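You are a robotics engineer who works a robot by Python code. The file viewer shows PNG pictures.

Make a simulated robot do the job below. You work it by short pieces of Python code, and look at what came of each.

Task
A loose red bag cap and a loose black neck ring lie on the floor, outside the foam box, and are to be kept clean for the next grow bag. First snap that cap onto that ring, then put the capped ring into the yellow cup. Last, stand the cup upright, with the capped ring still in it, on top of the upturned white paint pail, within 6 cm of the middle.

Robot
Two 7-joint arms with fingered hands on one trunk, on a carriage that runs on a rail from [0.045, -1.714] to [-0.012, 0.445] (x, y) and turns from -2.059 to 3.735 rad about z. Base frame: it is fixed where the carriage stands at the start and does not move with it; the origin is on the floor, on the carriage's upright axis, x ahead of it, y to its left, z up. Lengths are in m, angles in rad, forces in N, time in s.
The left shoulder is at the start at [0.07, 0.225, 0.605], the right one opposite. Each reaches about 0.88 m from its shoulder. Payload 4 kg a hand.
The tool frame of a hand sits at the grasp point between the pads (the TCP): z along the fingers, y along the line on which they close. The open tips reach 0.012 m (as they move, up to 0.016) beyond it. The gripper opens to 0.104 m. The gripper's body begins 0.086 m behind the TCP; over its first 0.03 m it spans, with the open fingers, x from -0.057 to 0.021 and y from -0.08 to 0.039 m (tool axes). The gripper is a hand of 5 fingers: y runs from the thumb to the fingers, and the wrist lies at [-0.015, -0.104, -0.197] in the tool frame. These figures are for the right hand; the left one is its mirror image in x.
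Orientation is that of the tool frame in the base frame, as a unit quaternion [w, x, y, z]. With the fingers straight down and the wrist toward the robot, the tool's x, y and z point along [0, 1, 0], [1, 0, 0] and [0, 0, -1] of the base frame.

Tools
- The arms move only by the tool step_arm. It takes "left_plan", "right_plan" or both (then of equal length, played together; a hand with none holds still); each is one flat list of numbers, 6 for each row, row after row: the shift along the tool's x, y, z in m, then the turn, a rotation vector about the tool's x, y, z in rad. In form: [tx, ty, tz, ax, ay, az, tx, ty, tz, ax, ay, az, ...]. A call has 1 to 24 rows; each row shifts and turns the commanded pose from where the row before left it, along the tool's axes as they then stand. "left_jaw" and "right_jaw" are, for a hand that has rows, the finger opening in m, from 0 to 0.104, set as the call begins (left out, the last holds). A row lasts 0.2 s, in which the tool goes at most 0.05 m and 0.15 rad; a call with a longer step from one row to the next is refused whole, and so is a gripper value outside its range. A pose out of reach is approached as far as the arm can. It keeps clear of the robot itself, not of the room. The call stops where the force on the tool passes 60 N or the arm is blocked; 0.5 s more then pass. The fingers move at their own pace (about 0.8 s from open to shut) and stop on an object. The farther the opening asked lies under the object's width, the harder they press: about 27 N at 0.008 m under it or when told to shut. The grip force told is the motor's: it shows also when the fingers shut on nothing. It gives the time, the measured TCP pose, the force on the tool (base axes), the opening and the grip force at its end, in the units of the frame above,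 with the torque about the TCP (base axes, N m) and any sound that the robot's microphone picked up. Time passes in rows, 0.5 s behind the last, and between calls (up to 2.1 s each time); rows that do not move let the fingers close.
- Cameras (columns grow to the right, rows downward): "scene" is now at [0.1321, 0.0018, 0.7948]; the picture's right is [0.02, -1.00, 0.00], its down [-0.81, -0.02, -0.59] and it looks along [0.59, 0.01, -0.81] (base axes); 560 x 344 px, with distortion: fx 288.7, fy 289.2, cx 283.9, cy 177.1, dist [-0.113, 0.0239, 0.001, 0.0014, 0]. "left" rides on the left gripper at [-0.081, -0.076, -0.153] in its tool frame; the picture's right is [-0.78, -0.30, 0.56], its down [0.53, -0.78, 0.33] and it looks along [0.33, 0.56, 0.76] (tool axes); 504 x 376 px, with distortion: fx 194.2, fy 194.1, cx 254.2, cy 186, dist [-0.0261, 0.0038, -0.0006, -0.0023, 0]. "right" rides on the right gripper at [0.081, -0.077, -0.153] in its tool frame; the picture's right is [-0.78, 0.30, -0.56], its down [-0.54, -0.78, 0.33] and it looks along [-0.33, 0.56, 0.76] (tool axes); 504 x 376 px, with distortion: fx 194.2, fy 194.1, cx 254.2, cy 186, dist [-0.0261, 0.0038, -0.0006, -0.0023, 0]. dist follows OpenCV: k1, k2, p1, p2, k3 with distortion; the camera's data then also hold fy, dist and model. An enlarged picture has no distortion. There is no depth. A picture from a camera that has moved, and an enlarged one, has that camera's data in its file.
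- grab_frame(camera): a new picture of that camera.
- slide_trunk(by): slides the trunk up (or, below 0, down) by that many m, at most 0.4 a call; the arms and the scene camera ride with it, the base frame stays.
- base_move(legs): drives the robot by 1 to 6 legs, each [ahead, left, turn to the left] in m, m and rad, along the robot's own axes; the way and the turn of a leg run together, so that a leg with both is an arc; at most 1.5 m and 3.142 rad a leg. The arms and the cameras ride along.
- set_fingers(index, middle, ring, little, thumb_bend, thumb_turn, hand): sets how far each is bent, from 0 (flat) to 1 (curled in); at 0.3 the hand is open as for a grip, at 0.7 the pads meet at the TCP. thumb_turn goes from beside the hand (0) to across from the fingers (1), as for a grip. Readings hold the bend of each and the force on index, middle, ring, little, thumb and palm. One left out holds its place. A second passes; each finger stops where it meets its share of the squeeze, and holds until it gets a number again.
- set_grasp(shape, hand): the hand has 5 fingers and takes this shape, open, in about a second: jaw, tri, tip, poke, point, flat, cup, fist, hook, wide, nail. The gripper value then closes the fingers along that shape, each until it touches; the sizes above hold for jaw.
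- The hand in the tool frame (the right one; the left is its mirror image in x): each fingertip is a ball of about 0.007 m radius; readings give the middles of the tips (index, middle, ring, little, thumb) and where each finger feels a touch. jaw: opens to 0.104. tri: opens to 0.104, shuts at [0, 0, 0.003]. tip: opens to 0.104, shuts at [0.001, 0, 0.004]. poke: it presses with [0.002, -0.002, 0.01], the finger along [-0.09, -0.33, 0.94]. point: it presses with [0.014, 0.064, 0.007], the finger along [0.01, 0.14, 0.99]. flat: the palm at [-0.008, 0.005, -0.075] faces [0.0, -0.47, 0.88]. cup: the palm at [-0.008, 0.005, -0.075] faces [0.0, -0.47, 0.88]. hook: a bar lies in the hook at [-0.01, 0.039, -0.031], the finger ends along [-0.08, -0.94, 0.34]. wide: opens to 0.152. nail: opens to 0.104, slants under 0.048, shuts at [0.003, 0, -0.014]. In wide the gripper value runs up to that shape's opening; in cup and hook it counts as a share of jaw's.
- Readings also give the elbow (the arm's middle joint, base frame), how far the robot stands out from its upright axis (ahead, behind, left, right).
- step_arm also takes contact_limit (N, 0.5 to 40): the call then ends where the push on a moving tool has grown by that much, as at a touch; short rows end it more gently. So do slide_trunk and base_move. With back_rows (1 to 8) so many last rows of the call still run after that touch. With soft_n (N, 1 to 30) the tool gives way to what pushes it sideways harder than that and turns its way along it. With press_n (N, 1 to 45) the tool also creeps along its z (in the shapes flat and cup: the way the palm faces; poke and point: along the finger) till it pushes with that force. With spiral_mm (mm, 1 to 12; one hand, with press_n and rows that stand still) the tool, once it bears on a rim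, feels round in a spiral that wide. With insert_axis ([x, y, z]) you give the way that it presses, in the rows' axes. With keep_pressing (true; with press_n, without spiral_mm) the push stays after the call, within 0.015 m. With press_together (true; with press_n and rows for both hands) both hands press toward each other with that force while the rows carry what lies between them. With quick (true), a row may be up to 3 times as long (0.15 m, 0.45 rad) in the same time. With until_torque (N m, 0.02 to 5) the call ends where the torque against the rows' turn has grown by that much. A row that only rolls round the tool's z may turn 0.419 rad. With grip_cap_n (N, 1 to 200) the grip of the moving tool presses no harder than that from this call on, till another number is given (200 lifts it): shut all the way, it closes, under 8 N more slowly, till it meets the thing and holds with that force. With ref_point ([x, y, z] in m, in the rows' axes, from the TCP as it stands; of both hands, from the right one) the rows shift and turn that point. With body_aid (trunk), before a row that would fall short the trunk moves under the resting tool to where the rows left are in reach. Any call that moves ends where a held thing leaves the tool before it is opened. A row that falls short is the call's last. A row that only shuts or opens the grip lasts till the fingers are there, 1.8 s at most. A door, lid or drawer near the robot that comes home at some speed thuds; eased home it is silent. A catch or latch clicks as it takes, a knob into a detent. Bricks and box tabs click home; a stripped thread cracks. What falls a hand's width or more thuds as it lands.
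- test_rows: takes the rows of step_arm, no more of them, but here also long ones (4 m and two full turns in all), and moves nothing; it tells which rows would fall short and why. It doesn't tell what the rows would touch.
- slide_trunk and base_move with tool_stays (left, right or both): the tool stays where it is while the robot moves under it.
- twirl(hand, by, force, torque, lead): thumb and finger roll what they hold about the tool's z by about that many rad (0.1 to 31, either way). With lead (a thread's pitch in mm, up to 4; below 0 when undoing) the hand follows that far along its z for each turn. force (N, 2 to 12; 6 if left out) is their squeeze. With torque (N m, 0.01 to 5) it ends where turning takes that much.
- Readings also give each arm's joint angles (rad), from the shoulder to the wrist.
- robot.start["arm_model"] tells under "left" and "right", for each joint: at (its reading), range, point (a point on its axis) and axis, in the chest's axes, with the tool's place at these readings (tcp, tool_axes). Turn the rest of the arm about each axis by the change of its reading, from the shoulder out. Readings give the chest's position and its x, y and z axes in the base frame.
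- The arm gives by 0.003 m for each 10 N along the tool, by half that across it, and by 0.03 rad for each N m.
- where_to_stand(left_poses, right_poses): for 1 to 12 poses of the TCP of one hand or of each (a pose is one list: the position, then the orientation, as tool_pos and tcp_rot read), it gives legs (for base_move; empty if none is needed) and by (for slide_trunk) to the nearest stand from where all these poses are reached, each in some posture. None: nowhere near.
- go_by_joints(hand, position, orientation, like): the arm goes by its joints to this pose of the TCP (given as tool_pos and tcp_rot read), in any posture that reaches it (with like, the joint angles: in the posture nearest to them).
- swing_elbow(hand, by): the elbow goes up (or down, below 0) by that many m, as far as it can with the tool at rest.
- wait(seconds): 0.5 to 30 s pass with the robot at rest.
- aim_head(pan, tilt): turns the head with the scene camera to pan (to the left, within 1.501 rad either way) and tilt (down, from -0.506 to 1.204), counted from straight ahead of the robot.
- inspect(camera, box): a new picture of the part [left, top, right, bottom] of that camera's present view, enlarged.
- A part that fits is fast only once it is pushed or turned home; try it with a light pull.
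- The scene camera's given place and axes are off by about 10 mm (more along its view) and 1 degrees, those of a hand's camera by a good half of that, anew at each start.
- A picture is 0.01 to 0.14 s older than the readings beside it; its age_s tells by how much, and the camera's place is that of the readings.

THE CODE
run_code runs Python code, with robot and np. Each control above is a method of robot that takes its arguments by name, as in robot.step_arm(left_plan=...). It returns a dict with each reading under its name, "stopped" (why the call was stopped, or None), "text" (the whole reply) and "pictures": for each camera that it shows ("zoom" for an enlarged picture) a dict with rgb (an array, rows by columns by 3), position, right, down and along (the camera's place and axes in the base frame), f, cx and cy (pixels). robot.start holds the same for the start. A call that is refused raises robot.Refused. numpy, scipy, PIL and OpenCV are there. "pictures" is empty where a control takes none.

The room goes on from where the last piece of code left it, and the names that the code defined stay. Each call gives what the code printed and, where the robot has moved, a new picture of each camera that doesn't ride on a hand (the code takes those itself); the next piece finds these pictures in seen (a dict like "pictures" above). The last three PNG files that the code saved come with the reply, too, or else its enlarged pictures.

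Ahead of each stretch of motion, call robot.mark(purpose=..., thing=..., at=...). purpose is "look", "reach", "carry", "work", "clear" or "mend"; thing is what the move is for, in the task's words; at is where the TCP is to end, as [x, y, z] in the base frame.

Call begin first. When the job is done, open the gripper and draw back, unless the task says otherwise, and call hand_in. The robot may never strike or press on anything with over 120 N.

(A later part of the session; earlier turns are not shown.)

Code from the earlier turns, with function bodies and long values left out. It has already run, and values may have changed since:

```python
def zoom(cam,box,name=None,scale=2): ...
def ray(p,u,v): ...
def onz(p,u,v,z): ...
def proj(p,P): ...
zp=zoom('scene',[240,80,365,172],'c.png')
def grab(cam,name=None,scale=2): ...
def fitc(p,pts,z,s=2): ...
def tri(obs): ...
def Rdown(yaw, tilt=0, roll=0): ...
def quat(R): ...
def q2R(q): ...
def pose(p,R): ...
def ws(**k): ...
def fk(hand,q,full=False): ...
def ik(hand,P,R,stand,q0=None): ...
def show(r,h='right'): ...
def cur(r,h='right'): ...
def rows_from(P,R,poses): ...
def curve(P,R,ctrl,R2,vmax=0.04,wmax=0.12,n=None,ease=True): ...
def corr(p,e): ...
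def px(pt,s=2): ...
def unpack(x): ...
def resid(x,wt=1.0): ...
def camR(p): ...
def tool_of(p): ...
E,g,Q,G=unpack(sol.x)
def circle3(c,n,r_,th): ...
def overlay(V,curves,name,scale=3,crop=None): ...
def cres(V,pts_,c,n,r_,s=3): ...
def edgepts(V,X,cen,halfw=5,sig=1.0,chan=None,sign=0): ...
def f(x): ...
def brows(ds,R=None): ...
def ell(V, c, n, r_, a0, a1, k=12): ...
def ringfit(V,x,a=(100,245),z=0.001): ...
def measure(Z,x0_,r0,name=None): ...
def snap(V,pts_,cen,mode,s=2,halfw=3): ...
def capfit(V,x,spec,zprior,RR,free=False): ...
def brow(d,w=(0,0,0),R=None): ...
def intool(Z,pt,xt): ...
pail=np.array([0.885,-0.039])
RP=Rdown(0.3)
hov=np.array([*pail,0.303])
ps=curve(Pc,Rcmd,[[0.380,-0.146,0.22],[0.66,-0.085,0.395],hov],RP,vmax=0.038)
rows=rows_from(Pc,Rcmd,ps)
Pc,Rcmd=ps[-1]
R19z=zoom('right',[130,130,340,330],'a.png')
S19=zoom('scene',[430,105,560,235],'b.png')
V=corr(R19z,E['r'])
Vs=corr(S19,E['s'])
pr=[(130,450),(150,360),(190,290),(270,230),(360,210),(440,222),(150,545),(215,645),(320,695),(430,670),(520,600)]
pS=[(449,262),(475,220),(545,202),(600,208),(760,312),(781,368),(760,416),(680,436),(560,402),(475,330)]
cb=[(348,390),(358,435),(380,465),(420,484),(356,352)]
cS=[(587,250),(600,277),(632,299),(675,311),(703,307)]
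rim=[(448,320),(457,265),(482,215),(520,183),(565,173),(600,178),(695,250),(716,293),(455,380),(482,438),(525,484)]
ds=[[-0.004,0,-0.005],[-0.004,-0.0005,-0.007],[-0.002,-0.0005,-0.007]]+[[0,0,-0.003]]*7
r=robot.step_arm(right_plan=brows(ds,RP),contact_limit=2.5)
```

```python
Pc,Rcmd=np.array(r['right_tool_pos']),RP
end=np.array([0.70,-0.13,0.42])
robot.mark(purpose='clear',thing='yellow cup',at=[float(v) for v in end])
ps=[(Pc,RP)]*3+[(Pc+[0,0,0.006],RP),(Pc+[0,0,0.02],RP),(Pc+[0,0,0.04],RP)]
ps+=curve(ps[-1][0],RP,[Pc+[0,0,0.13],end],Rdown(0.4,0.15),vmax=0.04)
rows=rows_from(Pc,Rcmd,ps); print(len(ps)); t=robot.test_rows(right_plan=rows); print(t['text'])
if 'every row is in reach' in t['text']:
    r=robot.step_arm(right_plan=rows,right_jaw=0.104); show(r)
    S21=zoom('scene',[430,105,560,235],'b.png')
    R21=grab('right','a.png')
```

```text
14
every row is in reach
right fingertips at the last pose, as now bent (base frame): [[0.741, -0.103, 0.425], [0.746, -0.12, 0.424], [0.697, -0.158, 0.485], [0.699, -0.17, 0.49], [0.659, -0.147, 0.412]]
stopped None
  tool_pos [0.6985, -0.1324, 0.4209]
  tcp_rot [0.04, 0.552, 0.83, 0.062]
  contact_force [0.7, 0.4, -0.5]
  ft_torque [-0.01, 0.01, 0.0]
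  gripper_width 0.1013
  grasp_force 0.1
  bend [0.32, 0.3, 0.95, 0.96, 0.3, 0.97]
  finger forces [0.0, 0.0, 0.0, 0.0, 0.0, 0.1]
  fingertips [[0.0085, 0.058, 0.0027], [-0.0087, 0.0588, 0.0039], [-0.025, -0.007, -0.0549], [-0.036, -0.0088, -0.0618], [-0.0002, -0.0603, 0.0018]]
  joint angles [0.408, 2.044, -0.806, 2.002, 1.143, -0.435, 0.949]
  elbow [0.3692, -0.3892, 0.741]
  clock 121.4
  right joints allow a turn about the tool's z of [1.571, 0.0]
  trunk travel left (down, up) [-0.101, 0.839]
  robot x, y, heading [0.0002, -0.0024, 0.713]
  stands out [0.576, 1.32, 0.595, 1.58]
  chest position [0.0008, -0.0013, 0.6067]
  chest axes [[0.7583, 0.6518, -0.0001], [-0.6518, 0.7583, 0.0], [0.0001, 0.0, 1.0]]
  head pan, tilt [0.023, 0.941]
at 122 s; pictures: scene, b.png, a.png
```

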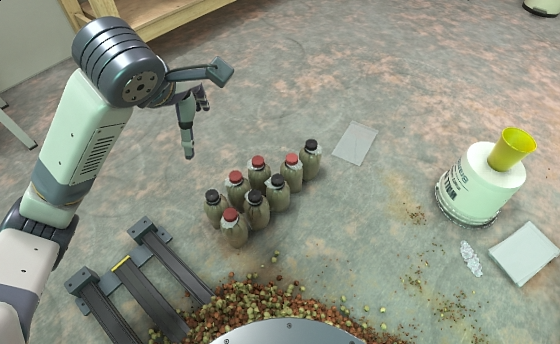

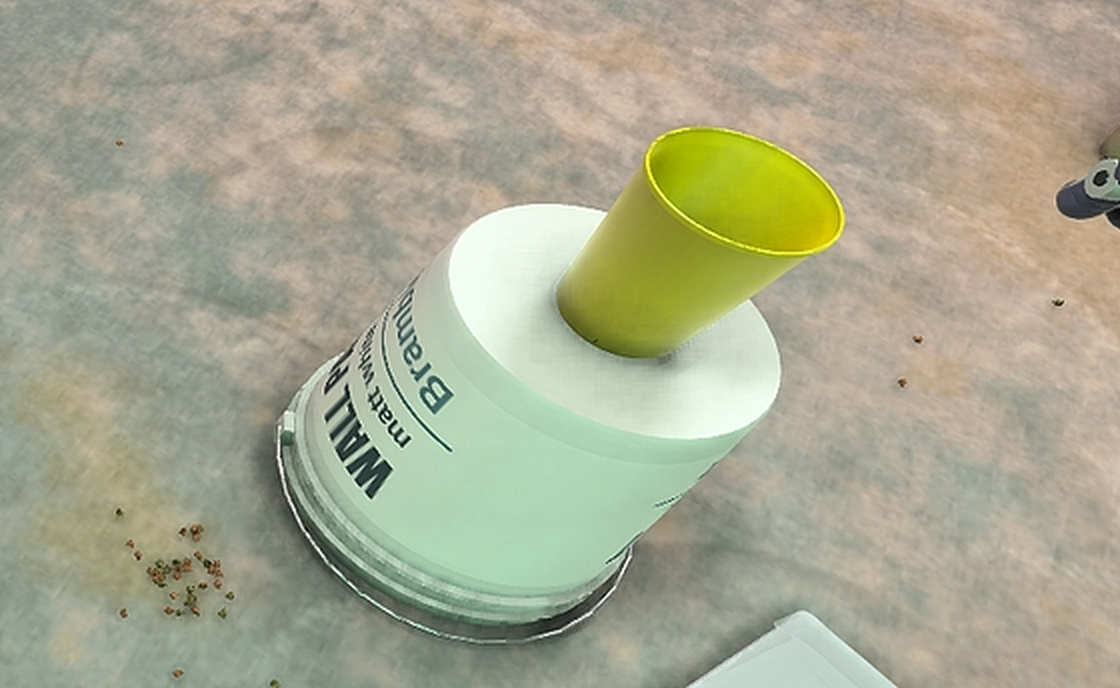

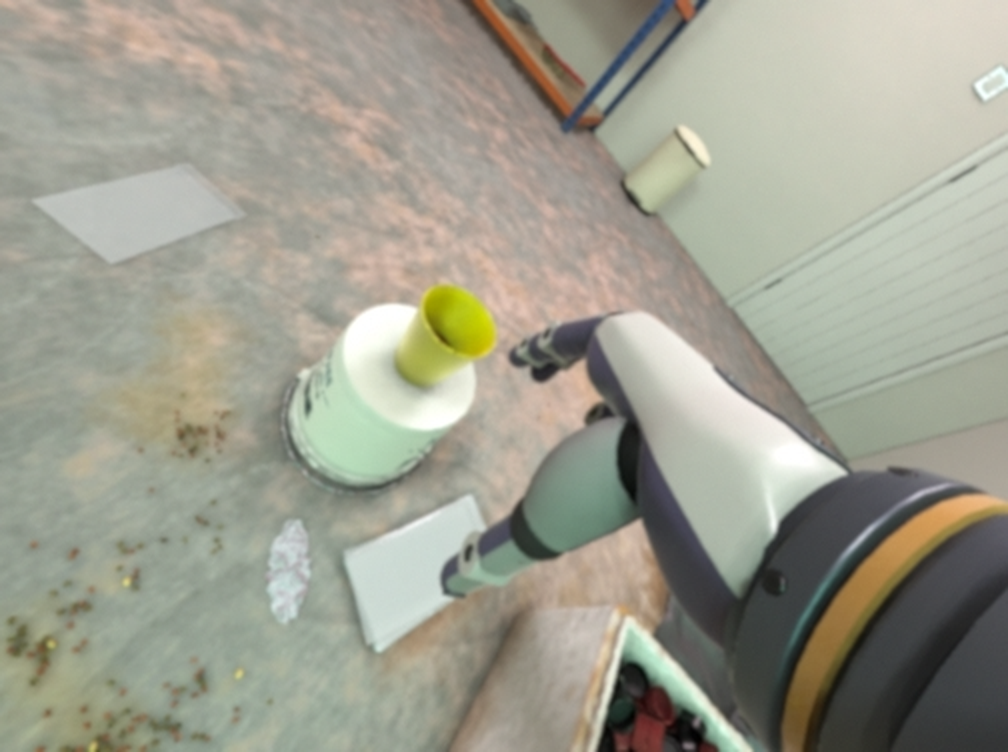

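```python
Vs=corr(S21,E['s'])
pS=[(448,264),(474,222),(545,204),(600,210),(758,313),(780,370),(759,418),(680,438),(560,404),(474,332)]
print('pail',fitc(Vs,pS,0.186)); print('cup base',fitc(Vs,[(556,295),(570,324),(600,347),(640,357),(672,353)],0.186))
print('cup rim',fitc(Vs,[(644,160),(660,135),(695,126),(770,141),(825,180),(846,220),(832,246),(790,257),(710,234),(660,197)],0.287))
R22=zoom('right',[195,135,260,200],'a.png')
R23=zoom('right',[130,120,270,260],'b.png')
S22=grab('scene','c.png',2)
```

```text
pail (array([ 0.8788, -0.037 ,  0.0856]), np.float64(0.0012))
cup base (array([ 0.883 , -0.0406,  0.0332]), np.float64(0.0007))
cup rim (array([ 0.8825, -0.0404,  0.046 ]), np.float64(0.0008))
at 126 s; pictures: a.png, b.png, c.png
```

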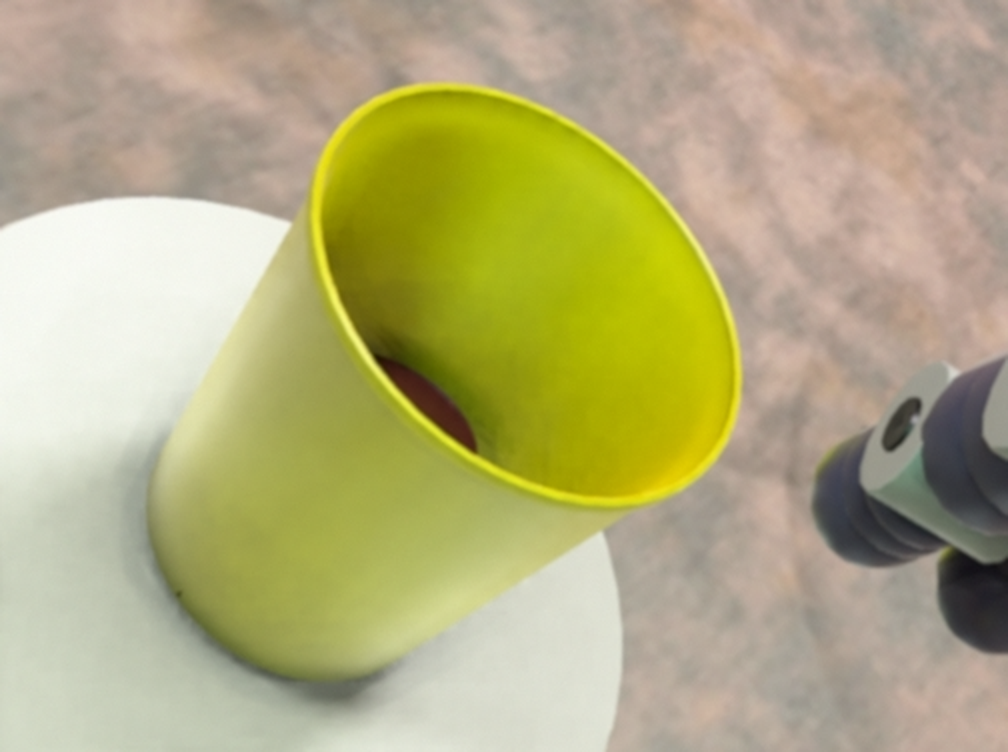

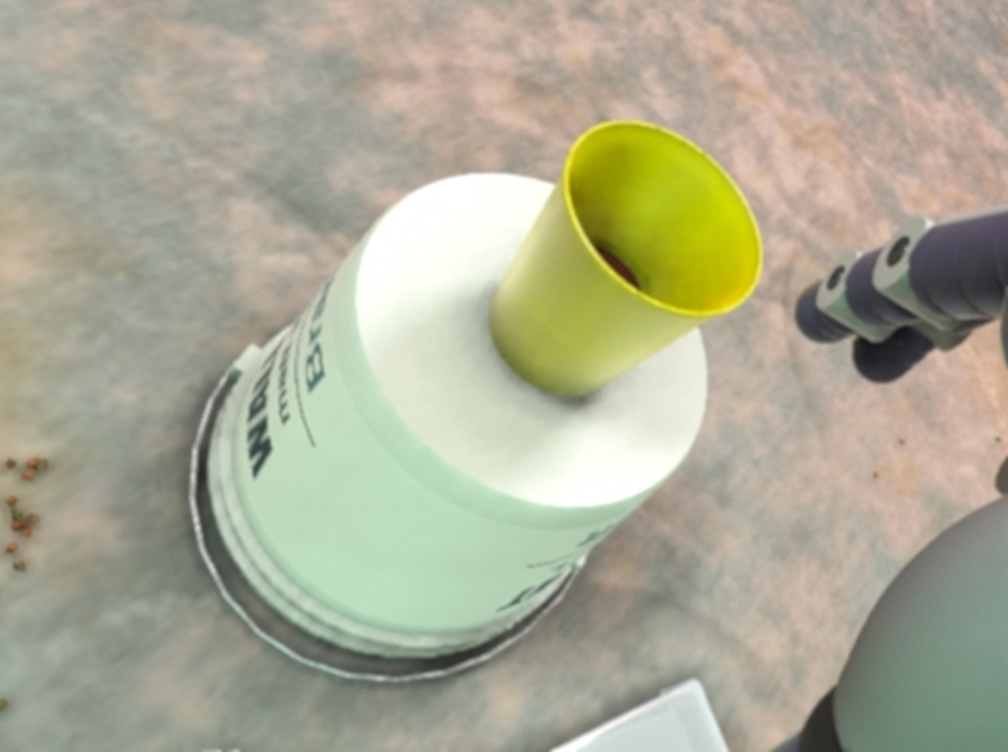

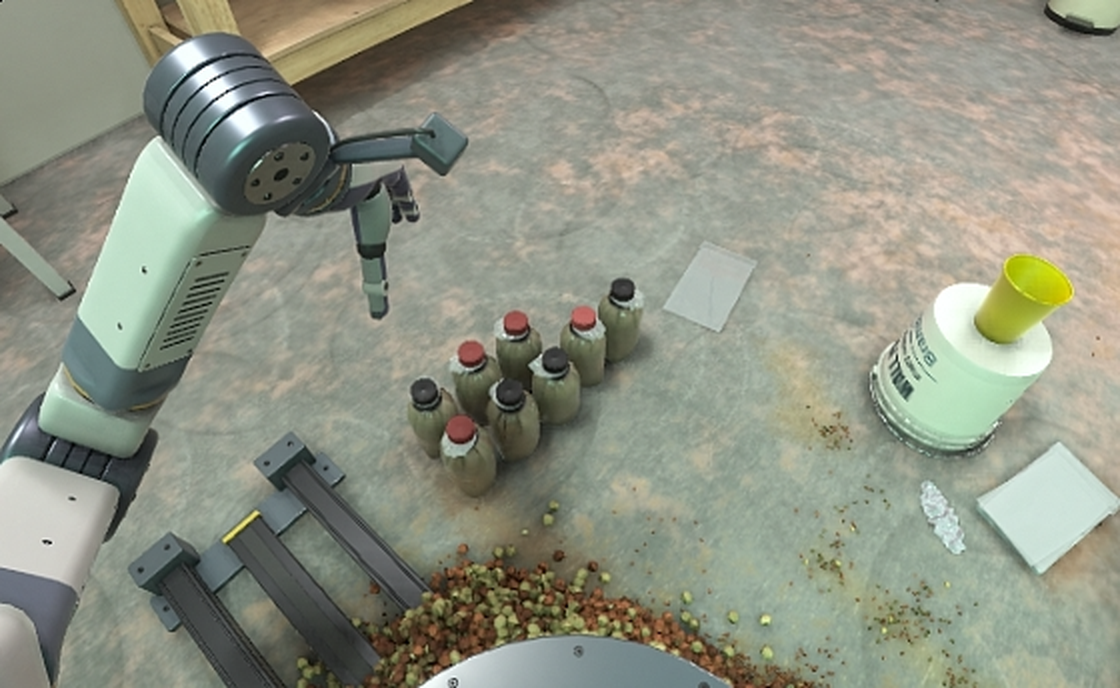

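Request:
hand_in()

```text
Handed in.
```

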